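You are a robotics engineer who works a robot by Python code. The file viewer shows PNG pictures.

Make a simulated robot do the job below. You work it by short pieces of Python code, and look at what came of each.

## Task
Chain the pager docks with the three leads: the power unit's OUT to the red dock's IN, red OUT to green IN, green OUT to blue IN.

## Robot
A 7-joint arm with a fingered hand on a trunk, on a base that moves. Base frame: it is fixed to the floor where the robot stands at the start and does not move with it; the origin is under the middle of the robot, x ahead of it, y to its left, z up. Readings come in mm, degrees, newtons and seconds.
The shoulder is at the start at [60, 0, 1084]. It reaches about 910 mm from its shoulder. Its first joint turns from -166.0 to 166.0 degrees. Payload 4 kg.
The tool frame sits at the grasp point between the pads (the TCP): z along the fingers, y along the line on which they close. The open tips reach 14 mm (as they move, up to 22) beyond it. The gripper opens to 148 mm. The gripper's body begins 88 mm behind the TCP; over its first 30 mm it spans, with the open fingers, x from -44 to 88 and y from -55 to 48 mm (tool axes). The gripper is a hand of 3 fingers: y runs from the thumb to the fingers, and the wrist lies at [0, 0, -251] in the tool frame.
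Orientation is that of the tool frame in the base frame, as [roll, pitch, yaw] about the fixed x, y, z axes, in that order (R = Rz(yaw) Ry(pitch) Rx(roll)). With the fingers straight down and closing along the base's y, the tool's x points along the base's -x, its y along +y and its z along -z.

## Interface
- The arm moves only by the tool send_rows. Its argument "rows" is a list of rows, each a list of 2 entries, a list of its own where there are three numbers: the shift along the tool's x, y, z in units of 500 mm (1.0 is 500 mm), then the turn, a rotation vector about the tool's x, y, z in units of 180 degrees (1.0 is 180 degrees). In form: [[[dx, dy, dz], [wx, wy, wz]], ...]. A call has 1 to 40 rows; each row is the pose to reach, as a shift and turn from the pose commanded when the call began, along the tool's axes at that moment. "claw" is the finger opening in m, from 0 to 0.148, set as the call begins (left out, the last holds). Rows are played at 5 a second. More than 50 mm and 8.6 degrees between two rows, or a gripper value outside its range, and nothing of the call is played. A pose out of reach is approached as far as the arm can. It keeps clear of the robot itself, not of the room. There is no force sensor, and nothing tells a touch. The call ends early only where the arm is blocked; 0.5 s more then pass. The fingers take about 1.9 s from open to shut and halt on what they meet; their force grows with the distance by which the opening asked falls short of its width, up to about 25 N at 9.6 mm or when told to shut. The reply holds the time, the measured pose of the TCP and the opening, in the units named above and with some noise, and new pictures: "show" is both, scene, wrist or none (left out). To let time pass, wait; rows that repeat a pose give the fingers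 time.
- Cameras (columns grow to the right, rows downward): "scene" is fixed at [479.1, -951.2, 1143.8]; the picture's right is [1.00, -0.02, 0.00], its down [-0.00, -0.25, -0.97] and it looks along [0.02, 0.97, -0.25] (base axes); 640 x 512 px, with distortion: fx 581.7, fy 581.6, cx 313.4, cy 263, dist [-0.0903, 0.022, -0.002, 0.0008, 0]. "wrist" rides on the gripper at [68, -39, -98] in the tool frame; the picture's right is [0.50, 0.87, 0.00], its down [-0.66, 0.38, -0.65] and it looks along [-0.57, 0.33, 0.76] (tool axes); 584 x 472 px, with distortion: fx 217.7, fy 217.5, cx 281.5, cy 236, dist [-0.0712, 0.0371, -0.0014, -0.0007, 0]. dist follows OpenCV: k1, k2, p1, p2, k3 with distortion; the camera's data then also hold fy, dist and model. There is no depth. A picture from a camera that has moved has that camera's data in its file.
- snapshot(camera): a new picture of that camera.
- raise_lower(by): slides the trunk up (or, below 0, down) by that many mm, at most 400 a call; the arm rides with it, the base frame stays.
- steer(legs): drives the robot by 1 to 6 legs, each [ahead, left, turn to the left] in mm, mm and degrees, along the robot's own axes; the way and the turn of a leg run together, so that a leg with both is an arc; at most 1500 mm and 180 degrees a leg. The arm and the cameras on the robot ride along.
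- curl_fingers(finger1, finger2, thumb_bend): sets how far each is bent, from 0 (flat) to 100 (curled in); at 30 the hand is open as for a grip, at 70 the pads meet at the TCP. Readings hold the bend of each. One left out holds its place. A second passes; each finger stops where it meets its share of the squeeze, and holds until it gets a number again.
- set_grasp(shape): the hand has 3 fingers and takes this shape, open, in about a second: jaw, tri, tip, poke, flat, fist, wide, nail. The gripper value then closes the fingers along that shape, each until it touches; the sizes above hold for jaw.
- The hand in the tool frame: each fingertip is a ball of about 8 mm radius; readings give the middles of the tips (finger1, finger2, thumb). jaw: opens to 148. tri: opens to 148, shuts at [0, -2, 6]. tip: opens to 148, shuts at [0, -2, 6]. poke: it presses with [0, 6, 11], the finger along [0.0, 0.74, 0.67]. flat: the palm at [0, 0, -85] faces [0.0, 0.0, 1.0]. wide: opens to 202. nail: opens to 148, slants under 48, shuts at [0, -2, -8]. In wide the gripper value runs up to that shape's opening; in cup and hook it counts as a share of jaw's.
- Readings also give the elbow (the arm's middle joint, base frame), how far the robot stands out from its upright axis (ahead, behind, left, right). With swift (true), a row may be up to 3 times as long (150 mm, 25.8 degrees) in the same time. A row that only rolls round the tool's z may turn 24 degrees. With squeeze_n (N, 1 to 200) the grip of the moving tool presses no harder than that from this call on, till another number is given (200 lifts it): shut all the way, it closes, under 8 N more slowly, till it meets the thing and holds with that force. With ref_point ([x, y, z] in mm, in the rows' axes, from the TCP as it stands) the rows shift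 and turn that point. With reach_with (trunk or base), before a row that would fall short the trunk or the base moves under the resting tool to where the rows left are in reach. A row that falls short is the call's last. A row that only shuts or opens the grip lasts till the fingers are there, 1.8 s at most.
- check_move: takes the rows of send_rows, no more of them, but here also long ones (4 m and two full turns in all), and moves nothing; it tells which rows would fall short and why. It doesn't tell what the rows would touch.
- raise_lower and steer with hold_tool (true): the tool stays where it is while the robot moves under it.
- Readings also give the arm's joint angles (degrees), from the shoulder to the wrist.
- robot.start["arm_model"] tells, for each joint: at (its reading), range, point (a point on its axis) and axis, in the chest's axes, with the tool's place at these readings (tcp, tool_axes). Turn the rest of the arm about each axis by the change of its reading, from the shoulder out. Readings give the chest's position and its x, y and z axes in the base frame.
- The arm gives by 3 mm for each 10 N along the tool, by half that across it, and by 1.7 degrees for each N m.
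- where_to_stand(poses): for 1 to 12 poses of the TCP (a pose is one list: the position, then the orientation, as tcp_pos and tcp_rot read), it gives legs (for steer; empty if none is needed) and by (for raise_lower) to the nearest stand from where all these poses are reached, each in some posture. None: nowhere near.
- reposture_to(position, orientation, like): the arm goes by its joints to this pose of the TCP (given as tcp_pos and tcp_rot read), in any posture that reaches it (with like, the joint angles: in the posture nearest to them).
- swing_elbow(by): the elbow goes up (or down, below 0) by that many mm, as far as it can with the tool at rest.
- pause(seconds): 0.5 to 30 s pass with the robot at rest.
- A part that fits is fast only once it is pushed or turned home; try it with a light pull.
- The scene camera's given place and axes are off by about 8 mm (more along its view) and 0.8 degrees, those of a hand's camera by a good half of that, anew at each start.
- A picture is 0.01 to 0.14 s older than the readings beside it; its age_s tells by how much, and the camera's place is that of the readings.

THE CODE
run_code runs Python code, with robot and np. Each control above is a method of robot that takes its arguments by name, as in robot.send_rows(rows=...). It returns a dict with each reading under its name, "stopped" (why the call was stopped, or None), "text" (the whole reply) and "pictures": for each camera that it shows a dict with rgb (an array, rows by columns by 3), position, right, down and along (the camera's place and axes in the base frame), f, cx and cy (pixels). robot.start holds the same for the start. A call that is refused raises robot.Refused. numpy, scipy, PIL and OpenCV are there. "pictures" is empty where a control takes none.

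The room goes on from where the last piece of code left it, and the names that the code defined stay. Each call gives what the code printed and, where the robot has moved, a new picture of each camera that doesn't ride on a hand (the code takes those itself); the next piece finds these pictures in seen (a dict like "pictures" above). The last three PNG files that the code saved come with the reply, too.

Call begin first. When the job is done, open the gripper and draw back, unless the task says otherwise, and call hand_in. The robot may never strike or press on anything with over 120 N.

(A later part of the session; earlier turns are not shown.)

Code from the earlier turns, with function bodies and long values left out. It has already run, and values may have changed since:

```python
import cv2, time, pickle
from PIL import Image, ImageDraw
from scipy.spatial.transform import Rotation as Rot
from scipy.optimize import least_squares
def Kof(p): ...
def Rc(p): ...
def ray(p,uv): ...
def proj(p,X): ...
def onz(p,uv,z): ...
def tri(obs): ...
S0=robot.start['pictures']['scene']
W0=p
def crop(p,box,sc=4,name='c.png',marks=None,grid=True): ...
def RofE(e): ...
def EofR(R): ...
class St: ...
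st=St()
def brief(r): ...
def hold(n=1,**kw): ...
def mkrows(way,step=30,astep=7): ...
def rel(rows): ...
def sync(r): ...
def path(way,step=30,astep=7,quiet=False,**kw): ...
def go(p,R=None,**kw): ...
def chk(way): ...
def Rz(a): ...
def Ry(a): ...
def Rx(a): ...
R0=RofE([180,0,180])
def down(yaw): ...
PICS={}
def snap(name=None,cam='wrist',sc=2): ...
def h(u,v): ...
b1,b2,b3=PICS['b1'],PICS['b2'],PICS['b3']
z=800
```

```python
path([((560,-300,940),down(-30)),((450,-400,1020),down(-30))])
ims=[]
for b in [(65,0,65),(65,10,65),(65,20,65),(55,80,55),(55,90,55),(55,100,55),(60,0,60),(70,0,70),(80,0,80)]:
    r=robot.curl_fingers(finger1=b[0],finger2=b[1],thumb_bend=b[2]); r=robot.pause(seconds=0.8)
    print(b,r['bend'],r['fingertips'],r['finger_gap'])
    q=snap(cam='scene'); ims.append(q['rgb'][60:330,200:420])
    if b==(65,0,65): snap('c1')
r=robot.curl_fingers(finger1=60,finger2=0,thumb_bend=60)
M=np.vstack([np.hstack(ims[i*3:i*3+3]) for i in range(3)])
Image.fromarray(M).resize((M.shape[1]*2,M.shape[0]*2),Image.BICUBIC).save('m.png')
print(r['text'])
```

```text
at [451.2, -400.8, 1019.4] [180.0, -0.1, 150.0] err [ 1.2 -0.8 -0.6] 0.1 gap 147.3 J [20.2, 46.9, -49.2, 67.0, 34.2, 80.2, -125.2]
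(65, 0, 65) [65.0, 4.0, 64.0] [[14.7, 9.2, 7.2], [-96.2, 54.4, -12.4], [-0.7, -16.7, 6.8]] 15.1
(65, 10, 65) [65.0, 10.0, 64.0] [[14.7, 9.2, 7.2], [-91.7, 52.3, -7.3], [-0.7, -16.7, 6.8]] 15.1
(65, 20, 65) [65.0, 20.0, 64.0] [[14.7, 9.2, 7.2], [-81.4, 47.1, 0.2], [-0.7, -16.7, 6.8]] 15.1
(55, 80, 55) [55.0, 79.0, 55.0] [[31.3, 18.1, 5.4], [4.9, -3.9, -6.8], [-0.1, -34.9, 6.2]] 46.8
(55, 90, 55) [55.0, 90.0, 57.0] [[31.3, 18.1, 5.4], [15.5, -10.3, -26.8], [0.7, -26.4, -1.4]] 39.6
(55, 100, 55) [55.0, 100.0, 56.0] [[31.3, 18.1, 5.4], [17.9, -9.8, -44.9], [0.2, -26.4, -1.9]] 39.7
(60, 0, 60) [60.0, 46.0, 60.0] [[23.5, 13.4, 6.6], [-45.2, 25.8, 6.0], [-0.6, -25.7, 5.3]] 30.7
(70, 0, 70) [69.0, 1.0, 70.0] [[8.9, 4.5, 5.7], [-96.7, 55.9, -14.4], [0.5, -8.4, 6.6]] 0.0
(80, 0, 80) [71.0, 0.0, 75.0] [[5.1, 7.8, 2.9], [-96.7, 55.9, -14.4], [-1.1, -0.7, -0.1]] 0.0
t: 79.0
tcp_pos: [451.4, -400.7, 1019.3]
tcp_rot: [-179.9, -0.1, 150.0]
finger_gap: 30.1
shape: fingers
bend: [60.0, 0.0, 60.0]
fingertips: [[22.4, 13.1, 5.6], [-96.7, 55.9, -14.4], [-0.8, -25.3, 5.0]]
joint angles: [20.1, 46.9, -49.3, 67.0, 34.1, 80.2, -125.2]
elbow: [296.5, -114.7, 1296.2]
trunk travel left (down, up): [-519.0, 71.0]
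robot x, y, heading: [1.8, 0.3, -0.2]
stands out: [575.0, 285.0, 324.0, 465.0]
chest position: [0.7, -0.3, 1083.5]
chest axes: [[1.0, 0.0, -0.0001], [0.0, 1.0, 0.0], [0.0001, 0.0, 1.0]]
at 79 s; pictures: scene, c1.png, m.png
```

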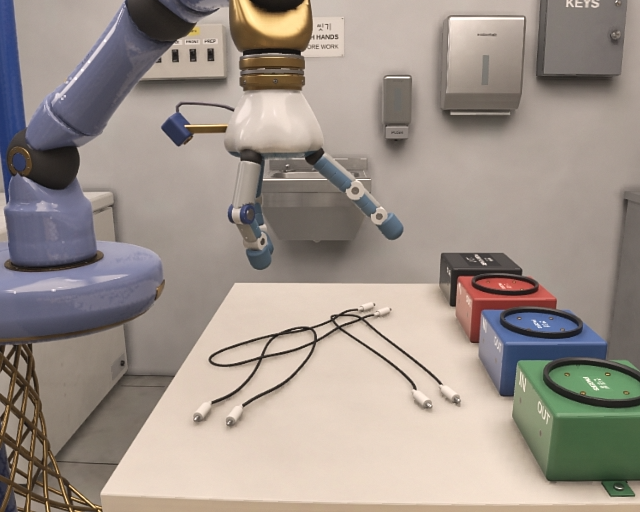

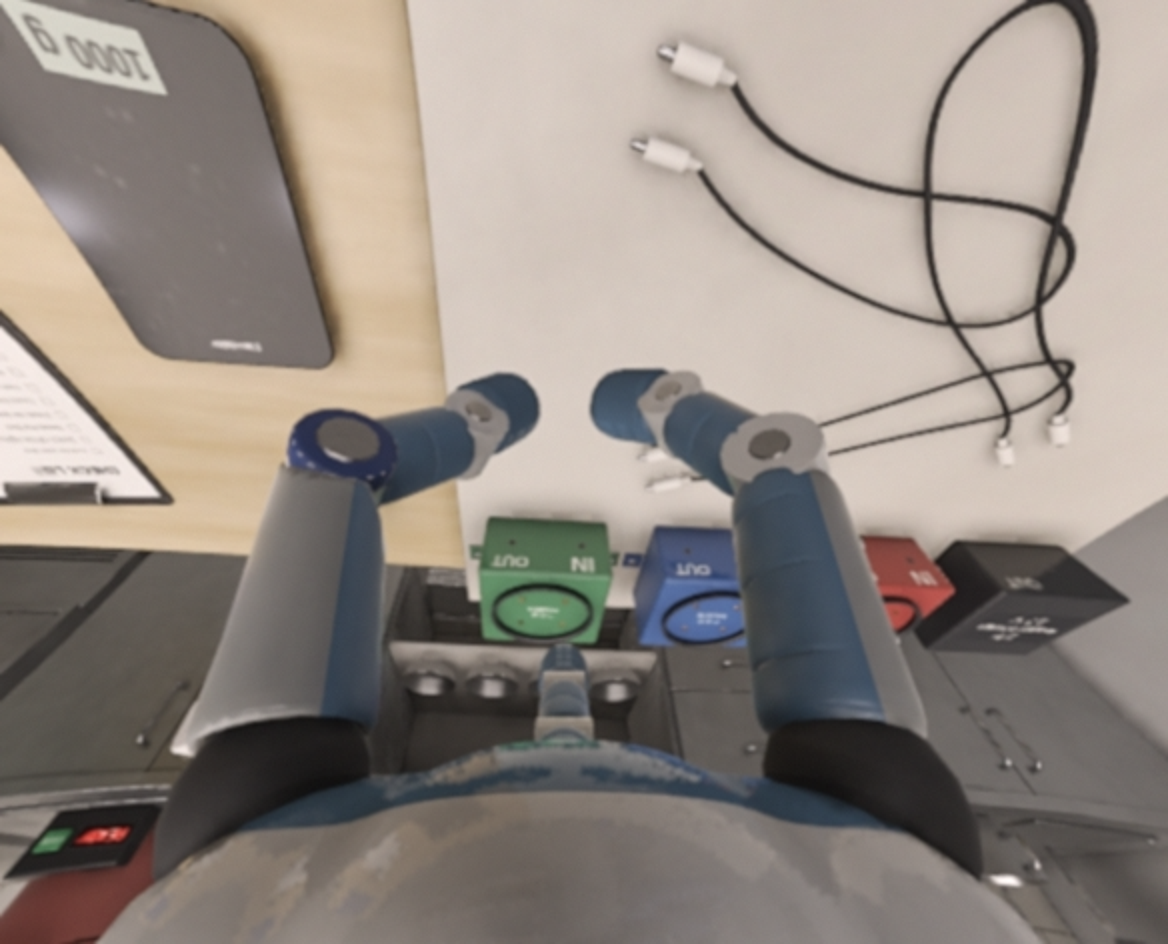

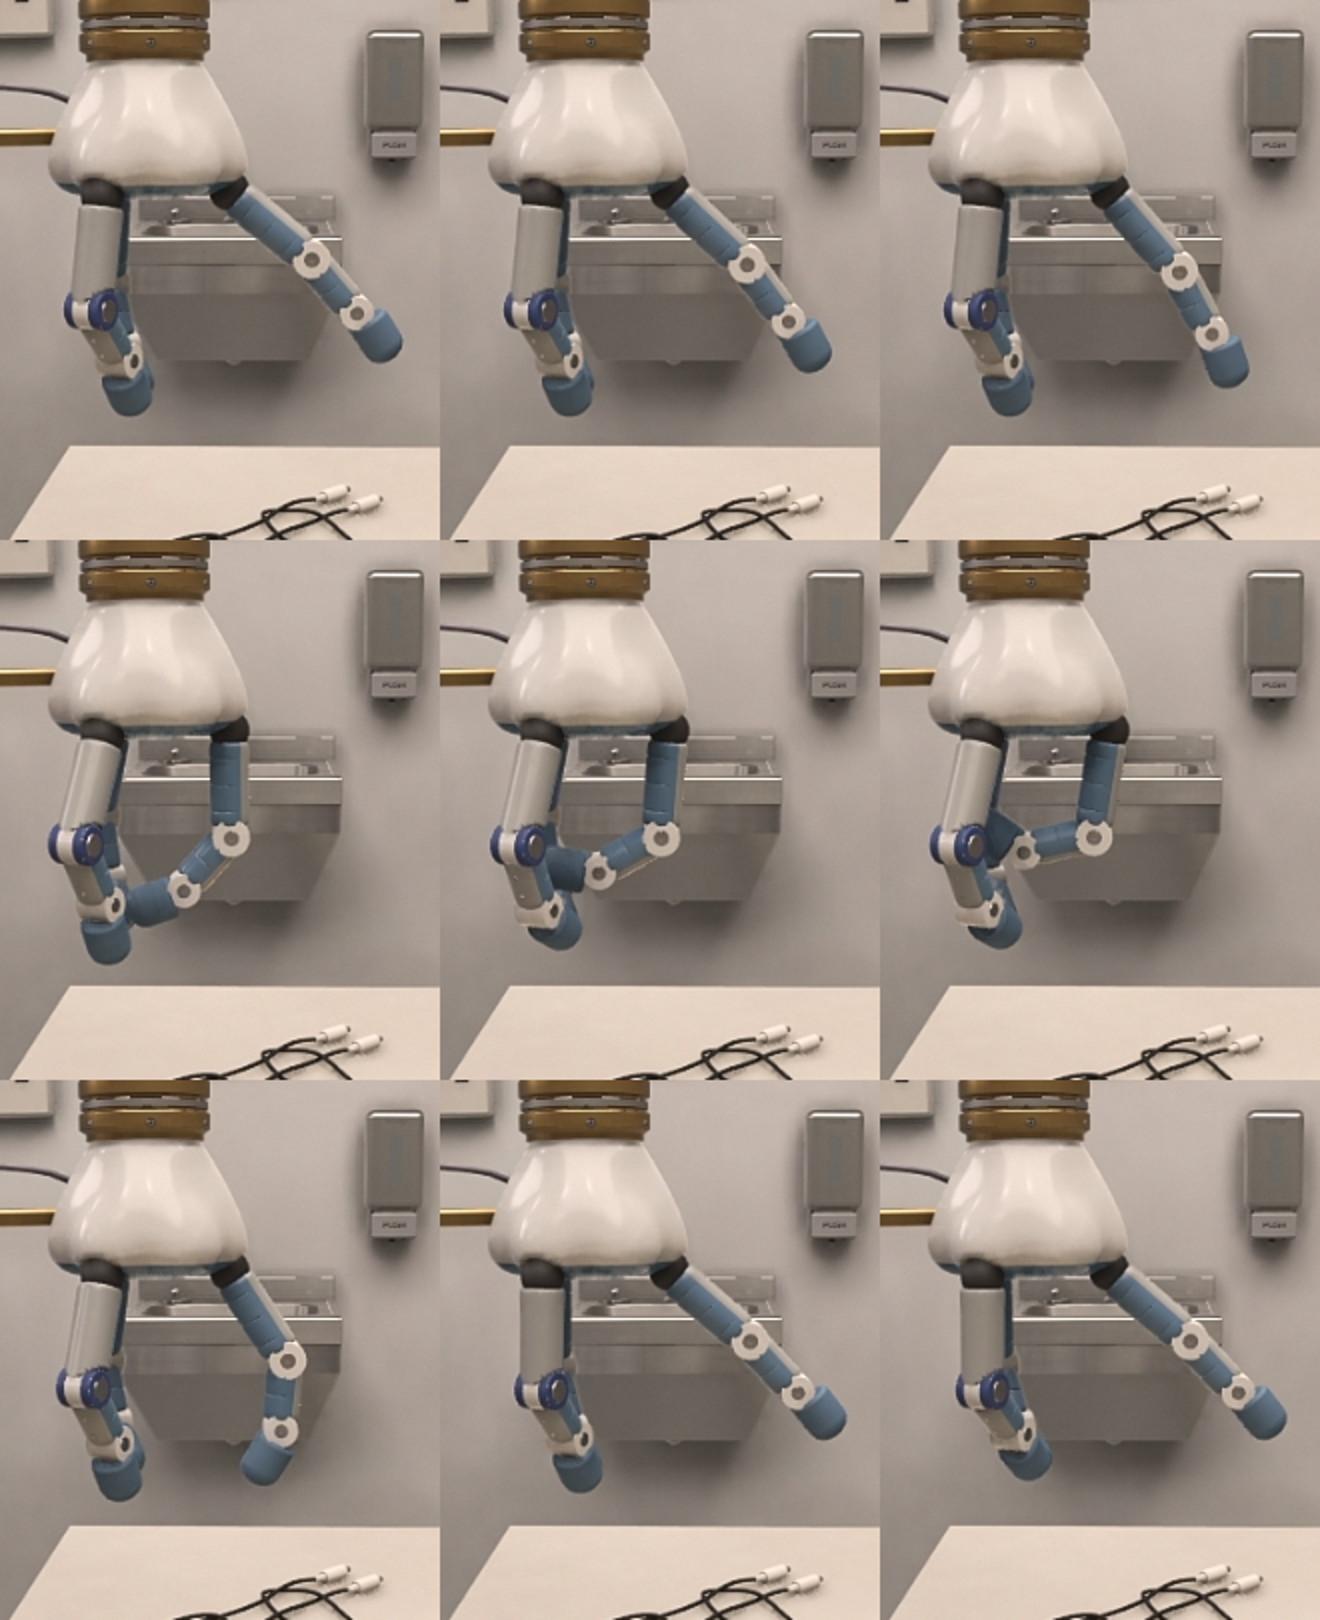

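```python
a1,a2,c1=PICS['a1'],PICS['a2'],PICS['c1']
so={}
so['gO']=tri([(a1,h(320,594)),(c1,h(517,543)),(S0,(540,432))])
so['gI']=tri([(a1,h(397,598)),(b3,h(401,599)),(c1,h(583,545))])
so['bO']=tri([(a1,h(517,605)),(a2,h(305,552)),(b3,h(615,609))])
so['bI']=tri([(a1,h(592,608)),(a2,h(392,558)),(b3,h(743,613))])
so['rO']=tri([(a1,h(707,612)),(a2,h(522,566)),(S0,(467,313.5))])
so['rI']=tri([(a1,h(777,614)),(a2,h(605,570)),(b3,h(1054,626))][:2])
for k,v in so.items(): print(k,v)
PT=np.array([6.,-3.5,6.])
def RG(psi,th=30): return Rz(psi)@Ry(-th)@down(-30)
def tcp_for(P,R): return np.array(P,float)-R@PT
R=RG(-3.9)
poses=[list(tcp_for(P,R))+list(EofR(R)) for P in [(745,125,832),(737,5,832),(732,-65,832),(712,-360,832),(707,-430,832),(724,-177,832)]]
print(robot.where_to_stand(poses=[list(map(float,x)) for x in poses])['text'])
for x in poses: 
    print(x[:3]); chk([(x[:3],R)])
```

```text
gO (array([ 710.2, -448.8,  836.9]), [array([1.4, 1.4]), array([-1. ,  1.2]), array([-3.9,  3.2])])
gI (array([ 710.8, -380.7,  836.1]), [array([-0.2, -0.2]), array([0.4, 0.2]), array([0. , 0.1])])
bO (array([ 722.4, -272.5,  834.4]), [array([-0.3, -0.3]), array([0.1, 0.1]), array([0.4, 0.5])])
bI (array([ 730.9, -202.4,  832.4]), [array([-0. , -0.2]), array([ 0., -0.]), array([0.1, 0.4])])
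rO (array([735.4, -93.5, 837.8]), [array([0.1, 1.1]), array([0.3, 0.9]), array([-1.3,  1.9])])
rI (array([737.3, -25.5, 837.8]), [array([-0. ,  0.2]), array([ 0.1, -0.2])])
legs: [[150.0, -75.0, 0.0]]
by: 0.0
[np.float64(748.0106758179733), np.float64(124.82591378725998), np.float64(840.6692286340599)]
every row is in reach
fingertips at the last pose, as now bent (base frame): [[743.0, 147.0, 830.0], [839.0, 118.0, 909.0], [739.0, 102.0, 830.0]]
[np.float64(740.0106758179733), np.float64(4.825913787259979), np.float64(840.6692286340599)]
every row is in reach
fingertips at the last pose, as now bent (base frame): [[735.0, 27.0, 830.0], [831.0, -2.0, 909.0], [731.0, -18.0, 830.0]]
[np.float64(735.0106758179733), np.float64(-65.17408621274002), np.float64(840.6692286340599)]
every row is in reach
fingertips at the last pose, as now bent (base frame): [[730.0, -43.0, 830.0], [826.0, -72.0, 909.0], [726.0, -88.0, 830.0]]
[np.float64(715.0106758179733), np.float64(-360.17408621274), np.float64(840.6692286340599)]
every row is in reach
fingertips at the last pose, as now bent (base frame): [[710.0, -338.0, 830.0], [806.0, -367.0, 909.0], [706.0, -383.0, 830.0]]
[np.float64(710.0106758179733), np.float64(-430.17408621274), np.float64(840.6692286340599)]
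would fall short: row 1 (row 1: the arm is stretched; short by 24.0 mm and 2.0 degrees; no clear posture reaches the last pose from here; it does with the base 100.0 mm ahead and 0.0 to the left; it does with the tool turned by [-15.0, -25.0, -8.0] degrees about the base axes; with reach_with the robot looks for a place from which the rows are in reach)
fingertips at the last pose, as now bent (base frame): [[705.0, -408.0, 830.0], [801.0, -437.0, 909.0], [701.0, -453.0, 830.0]]
[np.float64(727.0106758179733), np.float64(-177.17408621274), np.float64(840.6692286340599)]
every row is in reach
fingertips at the last pose, as now bent (base frame): [[722.0, -155.0, 830.0], [818.0, -184.0, 909.0], [718.0, -200.0, 830.0]]
at 79 s; pictures: scene
```

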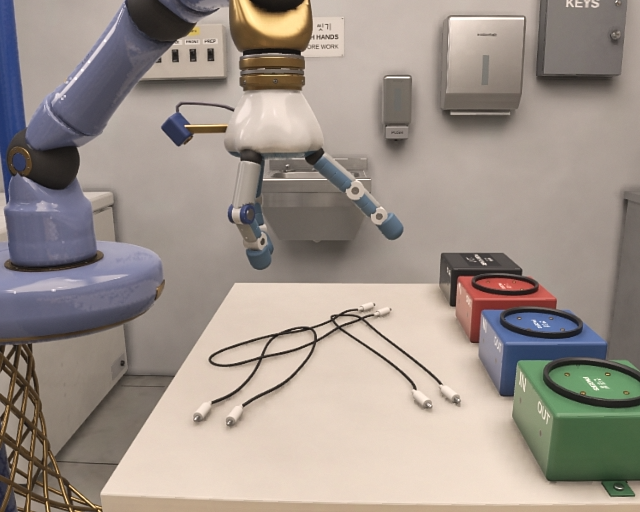

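```python
for uv in [(235,70),(215,58),(160,60),(175,80),(340,150),(385,220),(350,137),(300,85),(292,55),(320,10)]: print(uv,onz(W0,uv,0),onz(W0,uv,150))
path([((400,-380,1080),down(-30)),((300,-400,1100),down(-120))])
snap('d1')
crop(W0,(60,0,440,260),3,'c.png')
```

```text
(235, 70) [ 306.8 -447.4    0. ] [ 287.8 -428.3  150. ]
(215, 58) [ 311.1 -541.6    0. ] [ 291.6 -511.1  150. ]
(160, 60) [ 441.9 -753.7   -0. ] [ 406.4 -697.4  150. ]
(175, 80) [ 482.9 -679.5    0. ] [ 442.4 -632.2  150. ]
(340, 150) [351.5 207.    0. ] [327.  146.6 150. ]
(385, 220) [570.8 806.9   0. ] [519.7 673.7 150. ]
(350, 137) [268.1 208.6   0. ] [253.7 148.1 150. ]
(300, 85) [ 206.1 -156.8    0. ] [ 199.2 -173.   150. ]
(292, 55) [ 130.  -248.6    0. ] [ 132.4 -253.6  150. ]
(320, 10) [ -42.6 -223.4    0. ] [ -19.3 -231.5  150. ]
at [300.5, -401.0, 1098.6] [179.9, 0.2, 60.0] err [ 0.5 -1.  -1.4] 0.22 gap 30.9 J [11.0, 39.0, -77.8, 84.5, 38.0, 86.4, -58.1]
at 83 s; pictures: scene, d1.png, c.png
```

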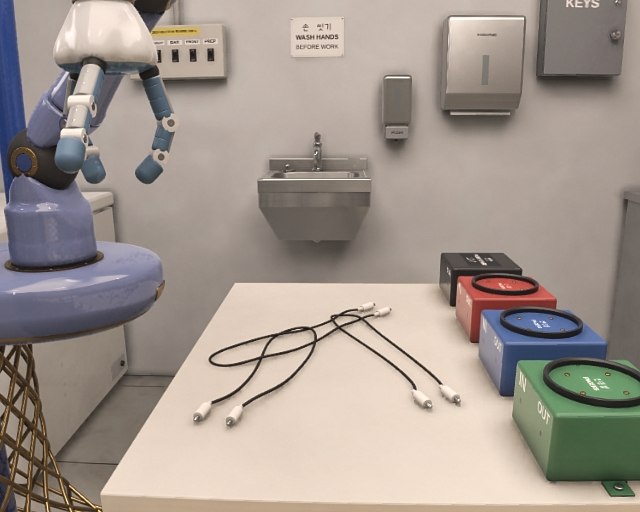

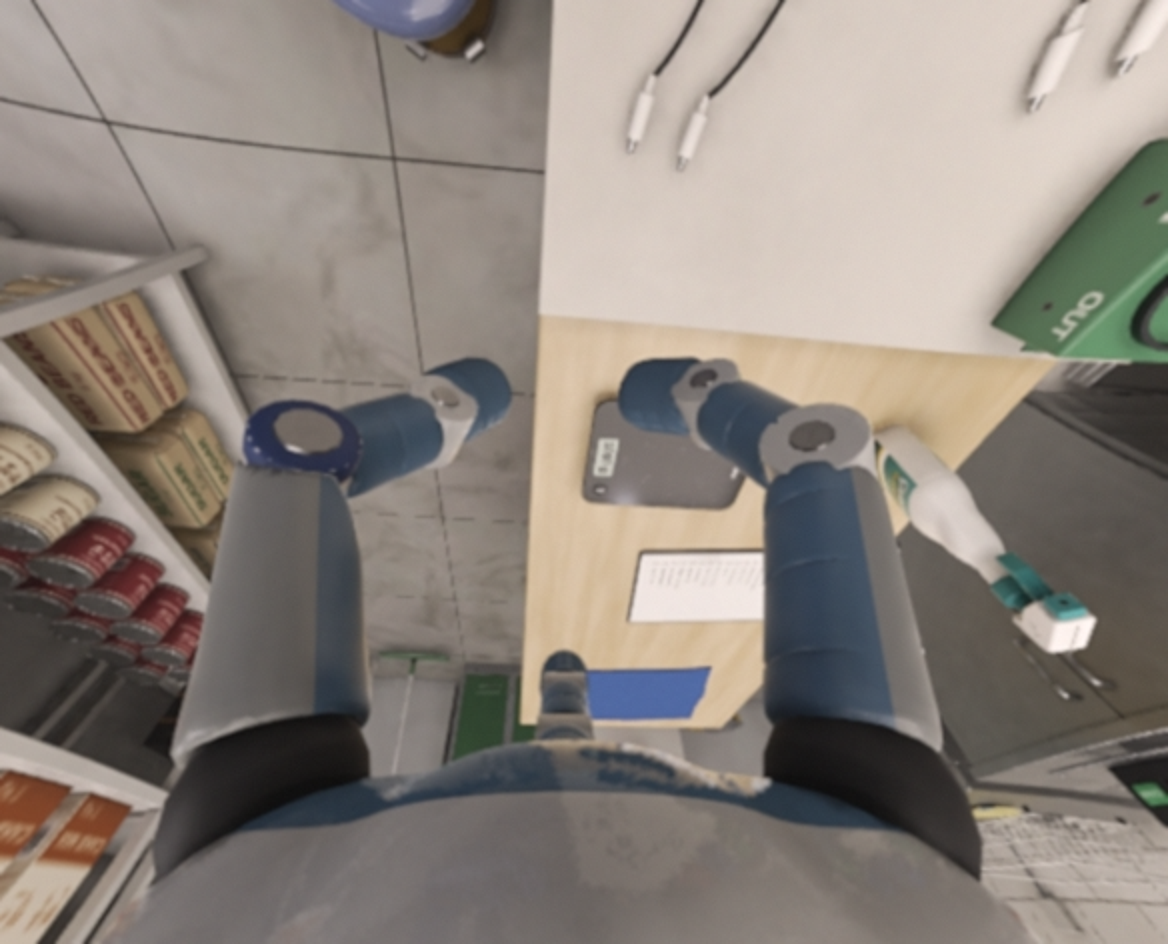

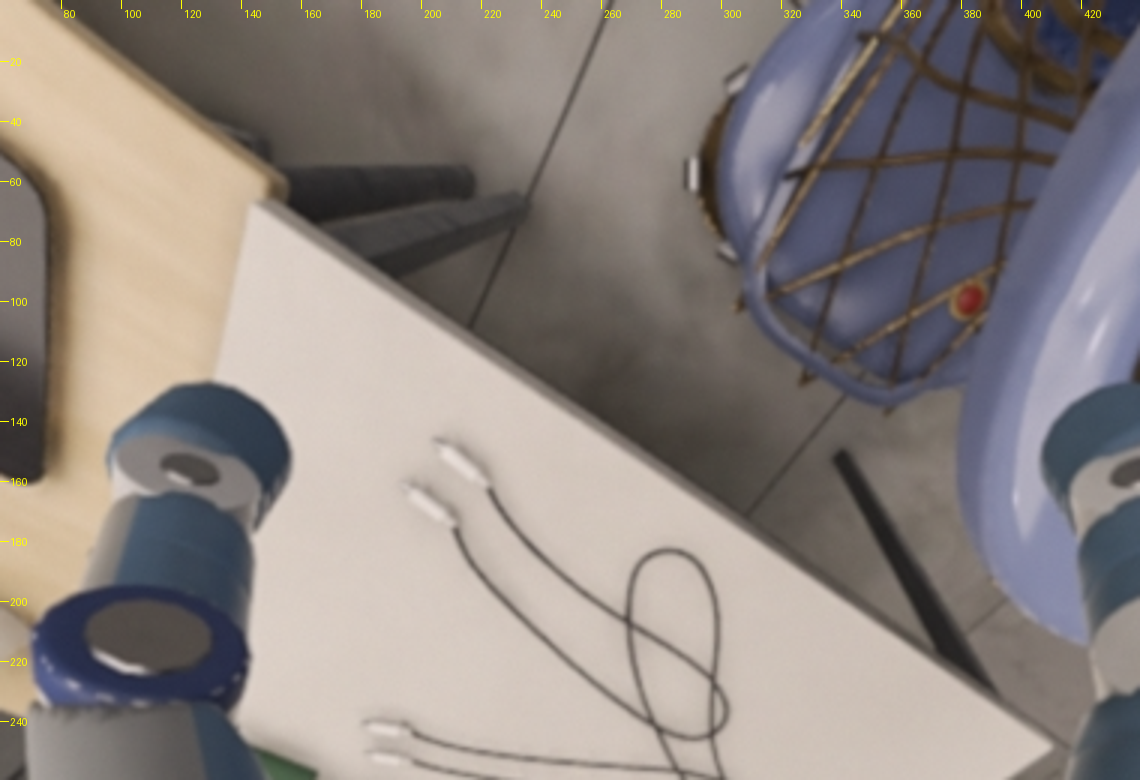

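```python
d1=PICS['d1']
for uv in [(205,252),(180,275),(250,420)]: print(uv,onz(d1,h(*uv),0),onz(d1,h(*uv),150))
print(onz(d1,h(540,315),793),onz(d1,h(553,0),793))
go((400,-250,1080),down(-30))
sh=onz(d1,h(205,252),0)
if np.hypot(sh[0],sh[1]+130)>400:
    r=robot.steer(legs=[[0,-130,0]]); print(r['text']); sync(r)
```

```text
(205, 252) [-626.1 -612.9    0. ] [-510.  -576.3  150. ]
(180, 275) [-724.1 -669.6    0. ] [-595.7 -625.9  150. ]
(250, 420) [ -757.6 -1134.6     0. ] [ -625.  -1032.7   150. ]
[ 278.4 -476.7  793. ] [ 293.2 -271.6  793. ]
at [401.4, -249.0, 1080.1] [179.9, 0.0, 150.1] err [1.4 1.  0.1] 0.14 gap 30.9 J [-14.0, 21.7, -63.7, 97.5, 20.3, 73.5, -114.2]
t: 87.3
tcp_pos: [400.0, -377.3, 1080.8]
tcp_rot: [179.8, 0.0, 150.1]
finger_gap: 30.9
shape: fingers
bend: [60.0, 0.0, 60.0]
fingertips: [[22.4, 13.1, 5.6], [-96.7, 55.9, -14.4], [0.2, -25.8, 6.3]]
joint angles: [-13.9, 21.7, -63.7, 97.5, 20.4, 73.6, -114.1]
elbow: [201.2, -127.1, 1389.2]
trunk travel left (down, up): [-519.0, 71.0]
robot x, y, heading: [-0.9, -126.5, 0.0]
stands out: [525.0, 285.0, 324.0, 314.0]
chest position: [0.7, -129.3, 1083.9]
chest axes: [[1.0, 0.0024, 0.0], [-0.0024, 1.0, 0.0003], [0.0, -0.0003, 1.0]]
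at 87 s; pictures: scene
```

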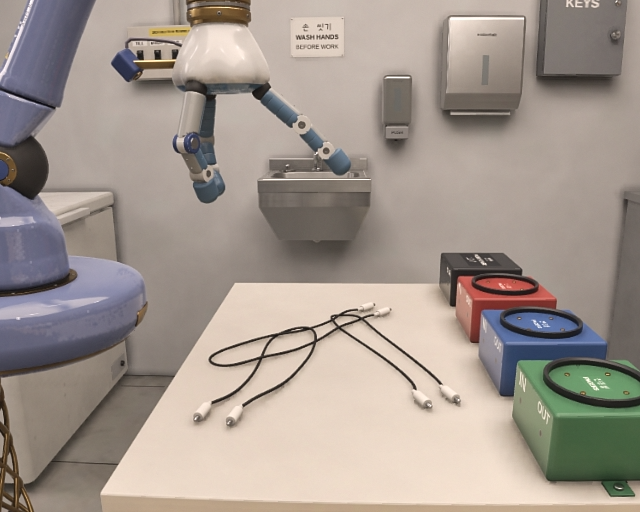

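```python
PSI=-3.9
F=Rz(PSI)@np.array([1.,0,0]);L=Rz(PSI)@np.array([0,1.,0]);U=np.array([0,0,1.])
SO={'gO':np.array([708,-449,835.]),'gI':np.array([712,-380,835.]),'bO':np.array([721,-272,835.]),'bI':np.array([726,-202,835.]),'rO':np.array([734,-94,835.]),'rI':np.array([739,-25,835.]),'pO':np.array([747,95,835.])}
def goP(P,R,**kw): return go(tcp_for(P,R),R,**kw)
def pathP(way,**kw): return path([(tcp_for(P,R),R) for P,R in way],**kw)
r=robot.curl_fingers(finger1=48,finger2=0,thumb_bend=48)
go((520,-380,980),RG(PSI))
CAL=[]
for k in ['gO','gI','bO','bI','rO','rI','pO']:
    goP(SO[k]-60*F+15*U,RG(PSI)); hold(1)
    CAL.append(snap('s_'+k,sc=2 if k in('gO','rI','pO') else 0))
```

```text
at [520.2, -378.0, 979.3] [163.9, 25.5, 142.3] err [ 0.2  2.  -0.7] 0.19 gap 66.3 J [0.4, 25.7, -43.4, 112.1, 62.0, 38.2, -140.3]
at [651.5, -446.5, 860.1] [163.8, 25.6, 142.4] err [ 0.4 -1.4  1.4] 0.11 gap 66.3 J [13.7, 57.8, -34.0, 77.5, 71.5, 41.4, -136.0]
at [655.8, -376.2, 859.0] [163.8, 25.7, 142.3] err [ 0.7 -0.1  0.3] 0.12 gap 66.3 J [5.4, 53.0, -33.2, 87.5, 74.3, 35.1, -136.6]
at [666.0, -268.2, 859.1] [163.8, 25.7, 142.3] err [ 1.9 -0.1  0.4] 0.12 gap 66.3 J [-7.0, 49.2, -31.8, 95.4, 75.8, 26.5, -131.0]
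at [670.8, -199.0, 857.0] [163.8, 25.7, 142.3] err [ 1.7 -0.9 -1.7] 0.12 gap 66.3 J [-16.2, 48.4, -33.0, 97.6, 74.9, 22.9, -123.5]
at [679.5, -90.1, 859.9] [163.8, 25.6, 142.4] err [ 2.4 -0.   1.2] 0.11 gap 66.3 J [-32.6, 51.2, -38.9, 95.8, 68.6, 22.1, -103.6]
at [682.8, -21.1, 859.5] [163.8, 25.7, 142.4] err [ 0.7 -0.   0.8] 0.1 gap 66.3 J [-41.9, 54.7, -43.2, 92.0, 63.1, 23.8, -88.9]
at [691.4, 99.3, 859.8] [163.9, 25.7, 142.4] err [1.3 0.4 1.1] 0.04 gap 66.3 J [-54.2, 65.1, -52.5, 78.1, 55.9, 33.0, -63.7]
at 102 s; pictures: scene, s_gO.png, s_rI.png, s_pO.png
```

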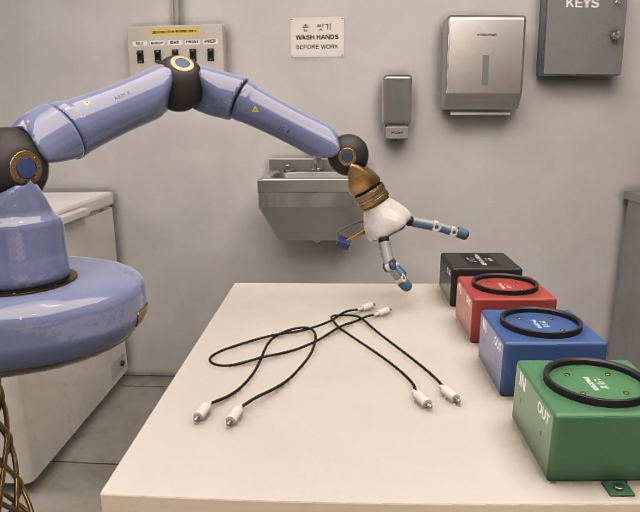

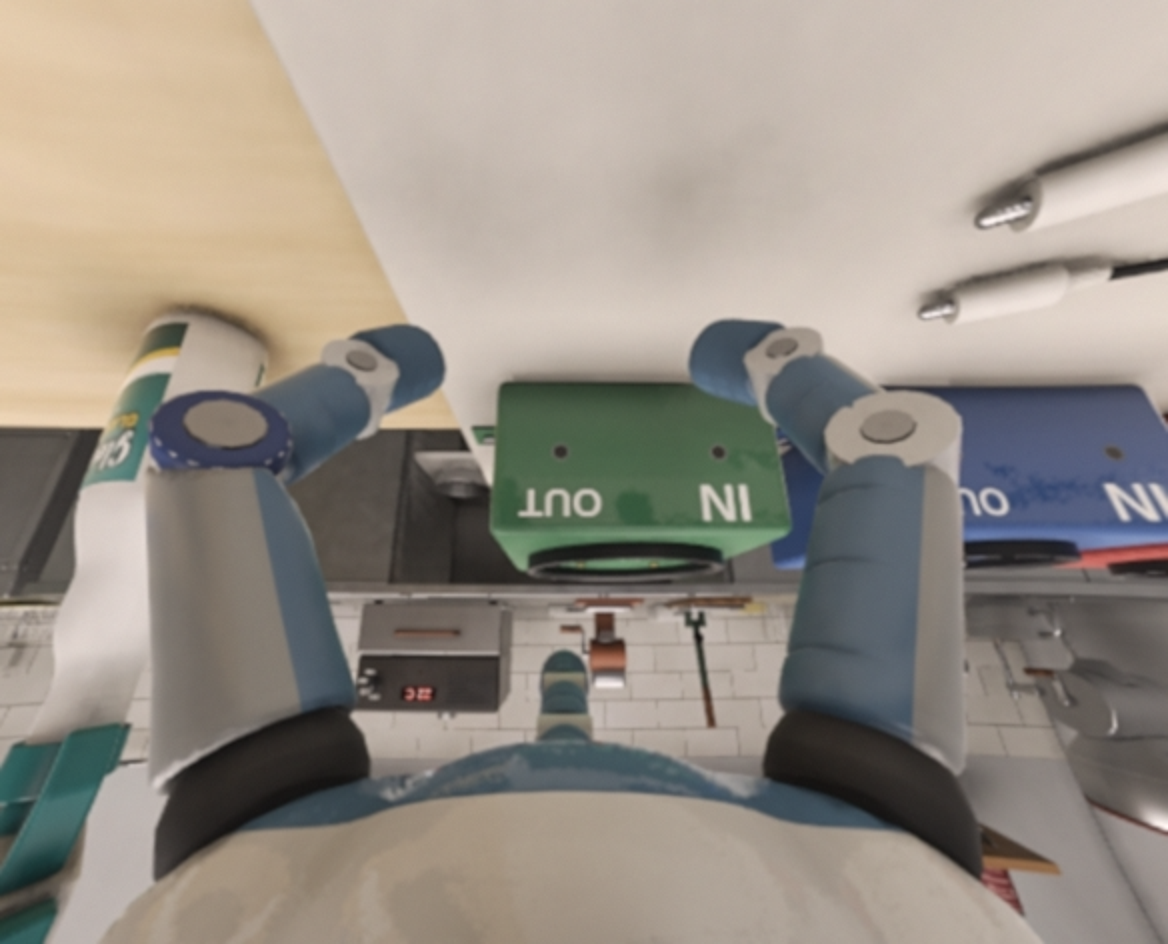

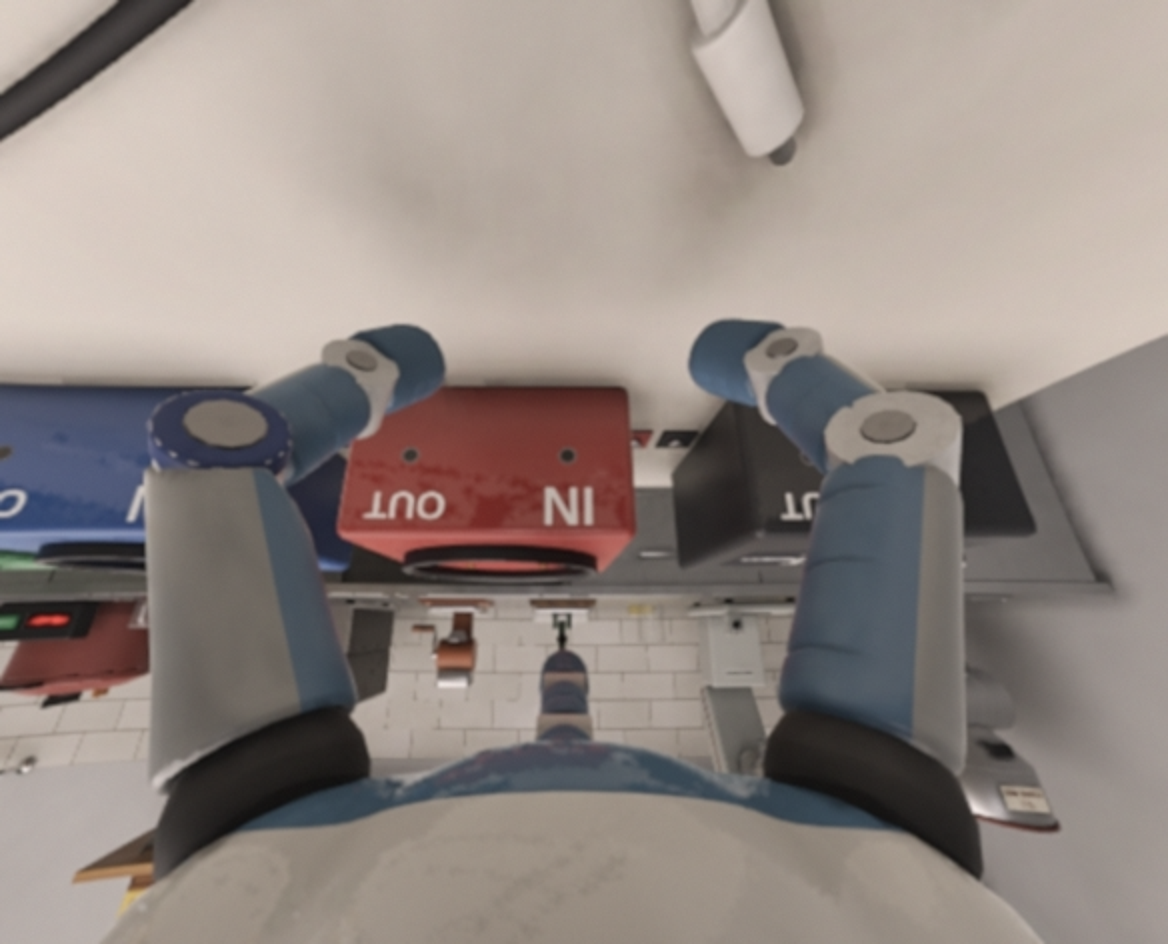

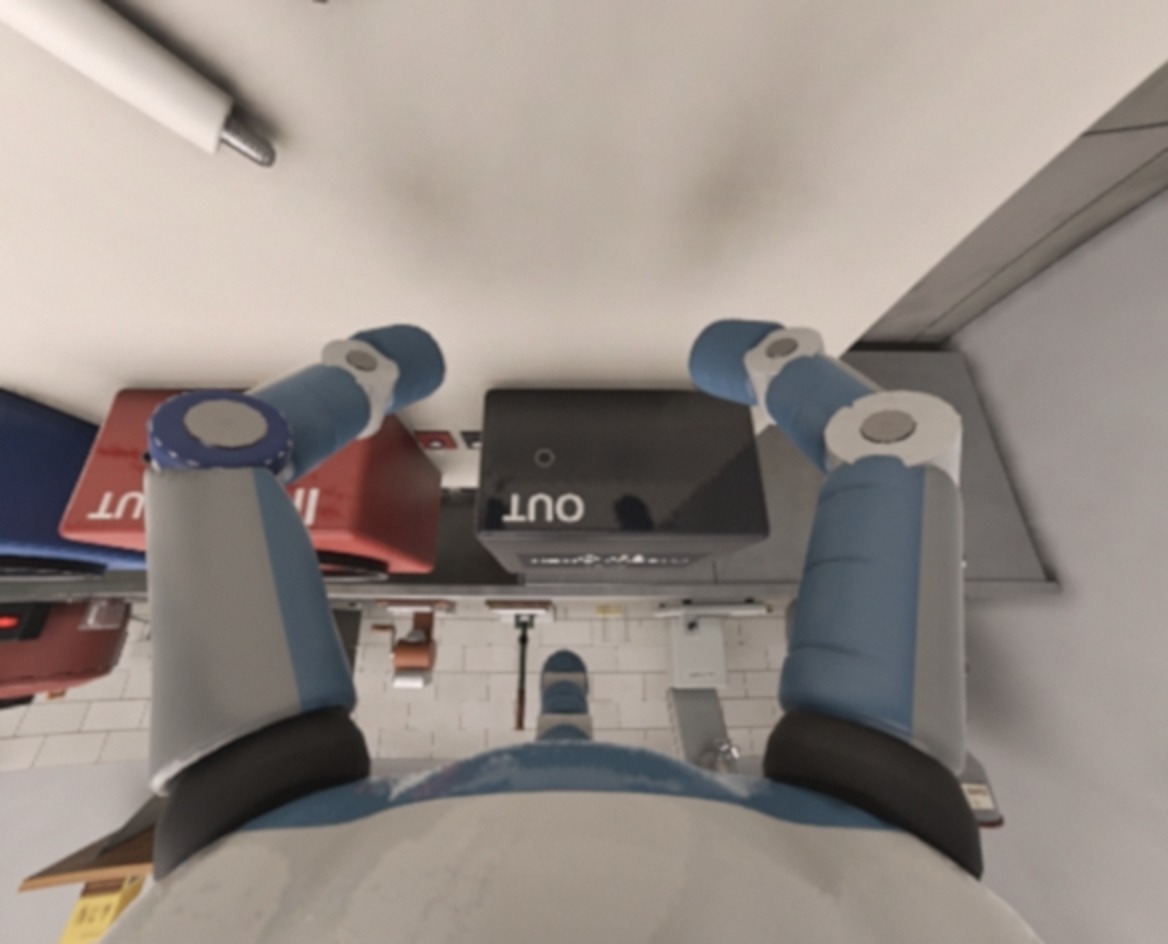

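```python
print('bottle',tri([(PICS['s_gO'],h(200,345)),(d1,h(905,460))]), onz(d1,h(905,460),780))
SO['pO']=np.array([747,86,835.])
def cal(P,R):
    goP(P,R,quiet=True); hold(1); CAL.append(snap())
for k,views in [('pO',[(-30,0,5,0,30,0),(-70,0,40,25,15,0),(-80,0,30,-15,40,20)]),
                ('rI',[(-30,0,5,0,30,0),(-70,0,40,-25,15,0),(-80,0,30,25,35,-20)]),
                ('rO',[(-30,0,5,0,30,0),(-70,0,40,30,10,10),(-80,0,30,-30,35,20)]),
                ('bI',[(-30,0,5,0,30,0),(-70,0,40,-30,10,-10),(-80,0,30,25,40,-20),(-100,0,70,0,0,0)]),
                ('bO',[(-30,0,5,0,30,0),(-70,0,40,0,30,25)]),
                ('gI',[(-30,0,5,0,30,0),(-80,0,40,-30,20,0),(-80,0,30,10,40,10)]),
                ('gO',[(-30,0,5,0,30,0),(-80,20,40,-25,30,10)])]:
    for f,l,u,dy,th,ro in views:
        P=SO[k]+f*F+l*L+u*U
        R=Rz(PSI+dy)@Rx(ro)@Ry(-th)@down(-30)
        if f==-30: goP(SO[k]-70*F+25*U,R,quiet=True)
        cal(P,R)
        if f==-30: goP(SO[k]-70*F+25*U,R,quiet=True)
goP(SO['gI']-120*F+60*U,RG(PSI))
print(len(CAL))
```

```text
bottle (array([ 765.3, -693.7,  737.8]), [array([6.5, 8.4]), array([-5.3, -0.8])]) [ 737.8 -662.   780. ]
at [595.4, -372.6, 905.3] [164.1, 26.0, 142.5] err [ 0.1 -0.6  1.6] 0.39 gap 66.3 J [15.7, 37.3, -18.9, 101.3, 61.1, 26.4, -136.5]
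27
at 155 s; pictures: scene
```

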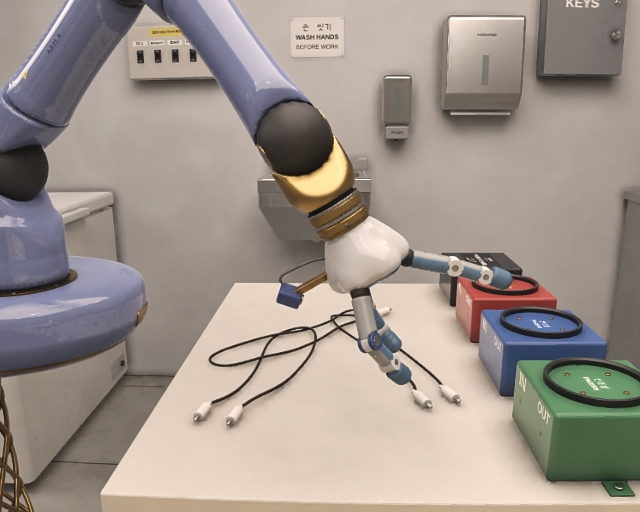

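```python
from scipy import ndimage as ndi
def rect(q,C,A,B,half=12,res=0.2):
    n=int(half/res); g=np.arange(-n,n+1)*res
    X=C+g[None,:,None]*A+g[:,None,None]*B
    uv=proj(q,X.reshape(-1,3)).reshape(len(g),len(g),2).astype(np.float32)
    return cv2.remap(q['rgb'],uv[...,0],uv[...,1],cv2.INTER_CUBIC),g
def findsock(q,C,half=12,search=6):
    im,g=rect(q,C,-L,-U,half)
    I=im.astype(np.float32)
    rr=np.hypot(g[None,:],g[:,None]); n=len(g)//2; m=int(5.6/0.2)
    r0=rr[n-m:n+m+1,n-m:n+m+1]
    lum=I.min(axis=2)*0.5+I.mean(axis=2)*0.5
    inner=np.clip((2.4-r0)/0.6,0,1); ring=np.exp(-((r0-3.7)/0.5)**2)
    k=ring/ring.sum()-inner/inner.sum()
    sc=cv2.filter2D(lum,-1,k.astype(np.float32),borderType=cv2.BORDER_REPLICATE)
    sc2=np.where(rr<search,sc,-1e3)
    i,j=np.unravel_index(sc2.argmax(),sc.shape)
    dj=0.5*(sc[i,j-1]-sc[i,j+1])/(sc[i,j-1]-2*sc[i,j]+sc[i,j+1]); di=0.5*(sc[i-1,j]-sc[i+1,j])/(sc[i-1,j]-2*sc[i,j]+sc[i+1,j])
    a,b=g[j]+np.clip(dj,-1,1)*.2,g[i]+np.clip(di,-1,1)*.2
    X=C-a*L-b*U
    im=im.copy(); cv2.circle(im,(int(j),int(i)),1,(255,255,0),-1)
    return proj(q,X),sc[i,j],im
OBS=[];tiles=[]
for ci,q in enumerate(CAL):
    for k,C in SO.items():
        Xc=(C-q['position'])@Rc(q)
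        if Xc[2]<50 or np.linalg.norm(Xc)>290: continue
        uv=proj(q,C)
        if not(165<uv[0]<395 and 30<uv[1]<350): continue
        uv,s,im=findsock(q,C)
        cv2.putText(im,'%d %d %s %.0f'%(len(OBS),ci,k,s),(2,10),0,0.36,(255,255,255),1)
        OBS.append((ci,k,uv,s));tiles.append(im)
def mosaic(tiles,nc,name,sc=1):
    tiles=list(tiles)
    while len(tiles)%nc: tiles.append(np.zeros_like(tiles[0]))
    M=np.vstack([np.hstack(tiles[i:i+nc]) for i in range(0,len(tiles),nc)])
    Image.fromarray(M).resize((int(M.shape[1]*sc),int(M.shape[0]*sc)),Image.BICUBIC).save(name)
mosaic(tiles,10,'m.png'); print(len(OBS))
```

```text
56
at 155 s; pictures: m.png
```

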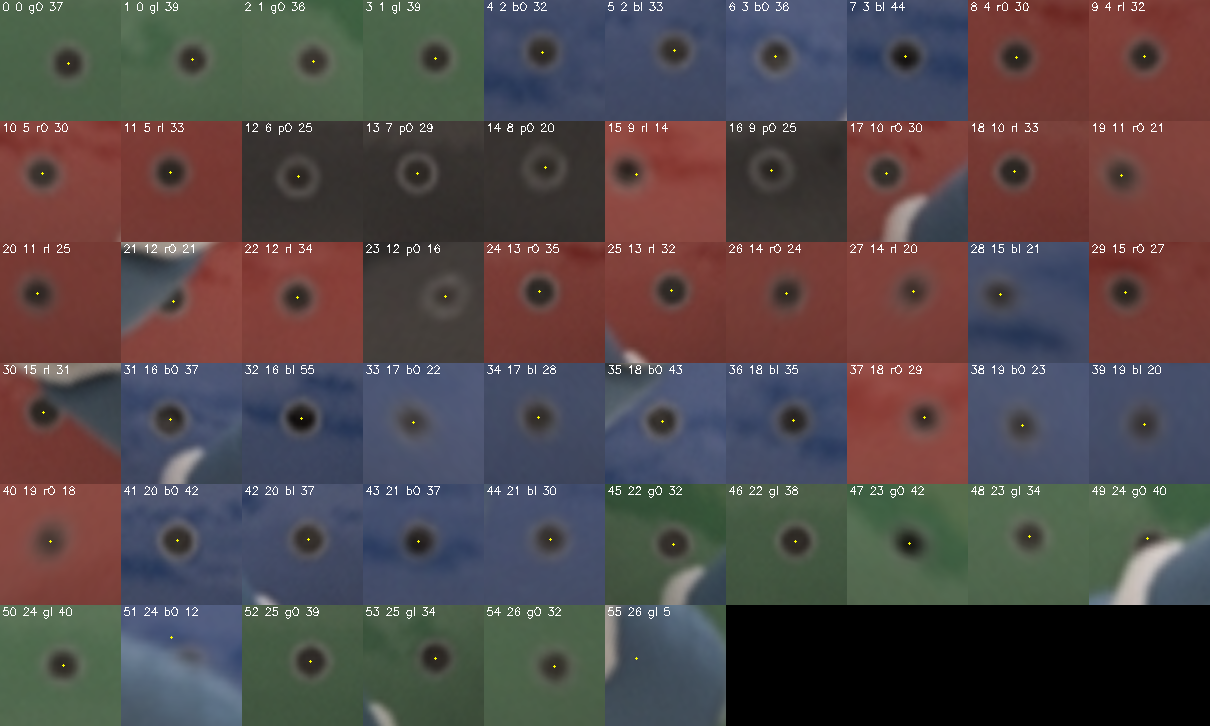

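```python
bad={15,21,30,49,51,55}
OB=[o for i,o in enumerate(OBS) if i not in bad]
keys=list(SO)
def corr(q,he,d=None):
    q2=dict(q); R=Rc(q); p=np.array(q['position'],float)
    if d is not None:
        dR=Rot.from_rotvec(np.radians(d[3:])).as_matrix()
        p=q['tp']+dR@(p-q['tp'])+d[:3]; R=dR@R
    p=p+R@he[:3]; R=R@Rot.from_rotvec(np.radians(he[3:6])).as_matrix()
    q2['position']=p;q2['right'],q2['down'],q2['along']=R.T; return q2
def res(x,sp=0.4,sr=0.1):
    he=x[:6];P=x[6:27].reshape(7,3);D=x[27:].reshape(-1,6);out=[]
    cq={ci:corr(CAL[ci],he,D[ci]) for ci in set(o[0] for o in OB)}
    for ci,k,uv,s in OB: out+=list((proj(cq[ci],P[keys.index(k)])-uv)/0.15)
    out+=list((D/np.array([sp]*3+[sr]*3)).ravel()); out+=list(he/np.array([4,4,4,.5,.5,.5]))
    return np.array(out)
x0=np.r_[np.zeros(6),np.array([SO[k] for k in keys]).ravel(),np.zeros(6*len(CAL))]
sol=least_squares(res,x0,loss='soft_l1',f_scale=2)
cov=np.linalg.inv(sol.jac.T@sol.jac);sd=np.sqrt(np.diag(cov))
np.set_printoptions(precision=2)
print('he',sol.x[:6],sd[:6]);
for i,k in enumerate(keys): print(k,sol.x[6+3*i:9+3*i],sd[6+3*i:9+3*i])
rr=res(sol.x);print('rms px',np.sqrt(np.mean(rr[:2*len(OB)]**2))*.15,'pose',sol.x[27:].reshape(-1,6).std(0))
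print(sol.x[27:].reshape(-1,6))
```

```text
he [-0.11  2.74 -1.79 -0.33 -0.07 -0.07] [0.61 0.66 0.41 0.13 0.12 0.08]
gO [ 708.38 -451.27  838.71] [0.85 0.52 0.64]
gI [ 713.65 -382.14  838.8 ] [0.77 0.45 0.63]
bO [ 723.96 -272.    838.47] [0.52 0.43 0.55]
bI [ 729.6  -202.34  838.32] [0.41 0.43 0.55]
rO [738.66 -92.55 838.35] [0.41 0.43 0.55]
rI [744.35 -22.9  838.27] [0.5  0.44 0.57]
pO [752.6   86.32 838.45] [0.67 0.45 0.65]
rms px 0.057939225243436206 pose [0.27 0.45 0.37 0.04 0.03 0.04]
[[ 0.02 -0.27  0.38  0.   -0.02 -0.01]
 [ 0.01  0.68 -0.01  0.01  0.    0.03]
 [-0.45  0.19 -0.82 -0.01  0.05  0.03]
 [-0.14 -0.1  -0.08  0.07  0.   -0.04]
 [ 0.04 -0.28  0.39  0.02 -0.03 -0.02]
 [-0.22  0.54 -0.39  0.    0.03  0.03]
 [ 0.19  0.39  0.43  0.   -0.03  0.03]
 [ 0.02 -0.13  0.07 -0.   -0.   -0.  ]
 [-0.01 -0.29 -0.08 -0.01  0.01 -0.02]
 [-0.11 -0.06 -0.36 -0.    0.03 -0.01]
 [ 0.2  -0.03 -0.48  0.01  0.01  0.02]
 [ 0.1  -0.37  0.6  -0.02 -0.04 -0.04]
 [ 0.09 -0.36  0.32 -0.02 -0.03 -0.02]
 [-0.41  1.03 -0.6  -0.01  0.02  0.04]
 [ 0.06  0.78  0.19  0.01 -0.02  0.04]
 [-0.07 -0.28 -0.18  0.06  0.01 -0.03]
 [-0.03 -0.03 -0.05  0.04 -0.   -0.02]
 [ 0.13 -0.08  0.26 -0.03 -0.02  0.01]
 [-0.31 -0.22  0.19 -0.14  0.    0.04]
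 [ 0.82 -0.53 -0.04  0.01 -0.05 -0.13]
 [ 0.41 -0.25 -0.09 -0.04  0.   -0.02]
 [-0.12  0.93  0.58 -0.01 -0.03  0.11]
 [-0.04  0.19  0.02  0.02 -0.   -0.01]
 [-0.56 -0.44 -0.32 -0.04  0.05 -0.04]
 [ 0.12 -0.43  0.34 -0.02 -0.03 -0.03]
 [ 0.05 -0.25 -0.7  -0.01  0.01 -0.02]
 [ 0.33  0.77  0.16  0.02 -0.03  0.06]]
at 155 s; pictures: none, as the robot has not moved
```

```python
HE=sol.x[:6].copy(); DD=sol.x[27:].reshape(-1,6)
SO={k:sol.x[6+3*i:9+3*i].copy() for i,k in enumerate(keys)}
PSI=-4.7;F=Rz(PSI)@np.array([1.,0,0]);L=Rz(PSI)@np.array([0,1.,0])
def cw(q): return corr(q,HE)
for ci,k in [(10,'rI'),(13,'rO'),(16,'bI'),(22,'gI'),(7,'pO'),(11,'rI'),(19,'bI')]:
    q=corr(CAL[ci],HE,DD[ci]); im,g=rect(q,SO[k],-L,-U,60,0.25)
    n=len(g)//2
    col=im[:,n-12:n+12].astype(float).mean(axis=(1,2)); gr=np.gradient(ndi.gaussian_filter1d(col,2))
    m=(g>30)&(g<55); i=np.argmax(np.where(m,gr,-9)); print(k,'bottom z',SO[k][2]-g[i])
    if ci==13: Image.fromarray(im).resize((962,962)).save('m.png')
goP((560,-100,930),RG(PSI,20))
path([((600,60,900),down(-30))])
go((615,90,850),down(-30)); hold(1); snap('e1')
go((605,95,850),down(40)); hold(1); snap('e2')
```

```text
rI bottom z 803.0225440254363
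rO bottom z 803.3541310749042
bI bottom z 803.3248419787906
gI bottom z 804.3038346920839
pO bottom z 803.4459883698353
rI bottom z 804.0225440254363
bI bottom z 805.5748419787906
at [565.7, -100.0, 937.7] [169.7, 17.5, 143.8] err [ 1.24  0.34 -0.31] 0.28 gap 66.3 J [-40.0, 30.3, -44.0, 111.9, 37.3, 29.5, -81.7]
at [599.1, 60.4, 901.0] [-179.7, 0.0, 150.1] err [-0.9  0.4  1. ] 0.32 gap 66.3 J [-40.5, 53.8, -38.7, 72.1, 33.3, 65.4, -60.1]
at [616.2, 90.1, 852.6] [-179.7, 0.0, 149.9] err [1.2 0.1 2.6] 0.32 gap 66.3 J [-39.1, 61.8, -35.8, 64.2, 34.6, 64.1, -56.5]
at [607.5, 95.2, 849.7] [-179.8, -0.1, -139.7] err [ 2.5  0.2 -0.3] 0.37 gap 66.3 J [-34.0, 57.3, -22.4, 67.1, 21.6, 59.5, -120.0]
at 164 s; pictures: scene, m.png, e1.png, e2.png
```

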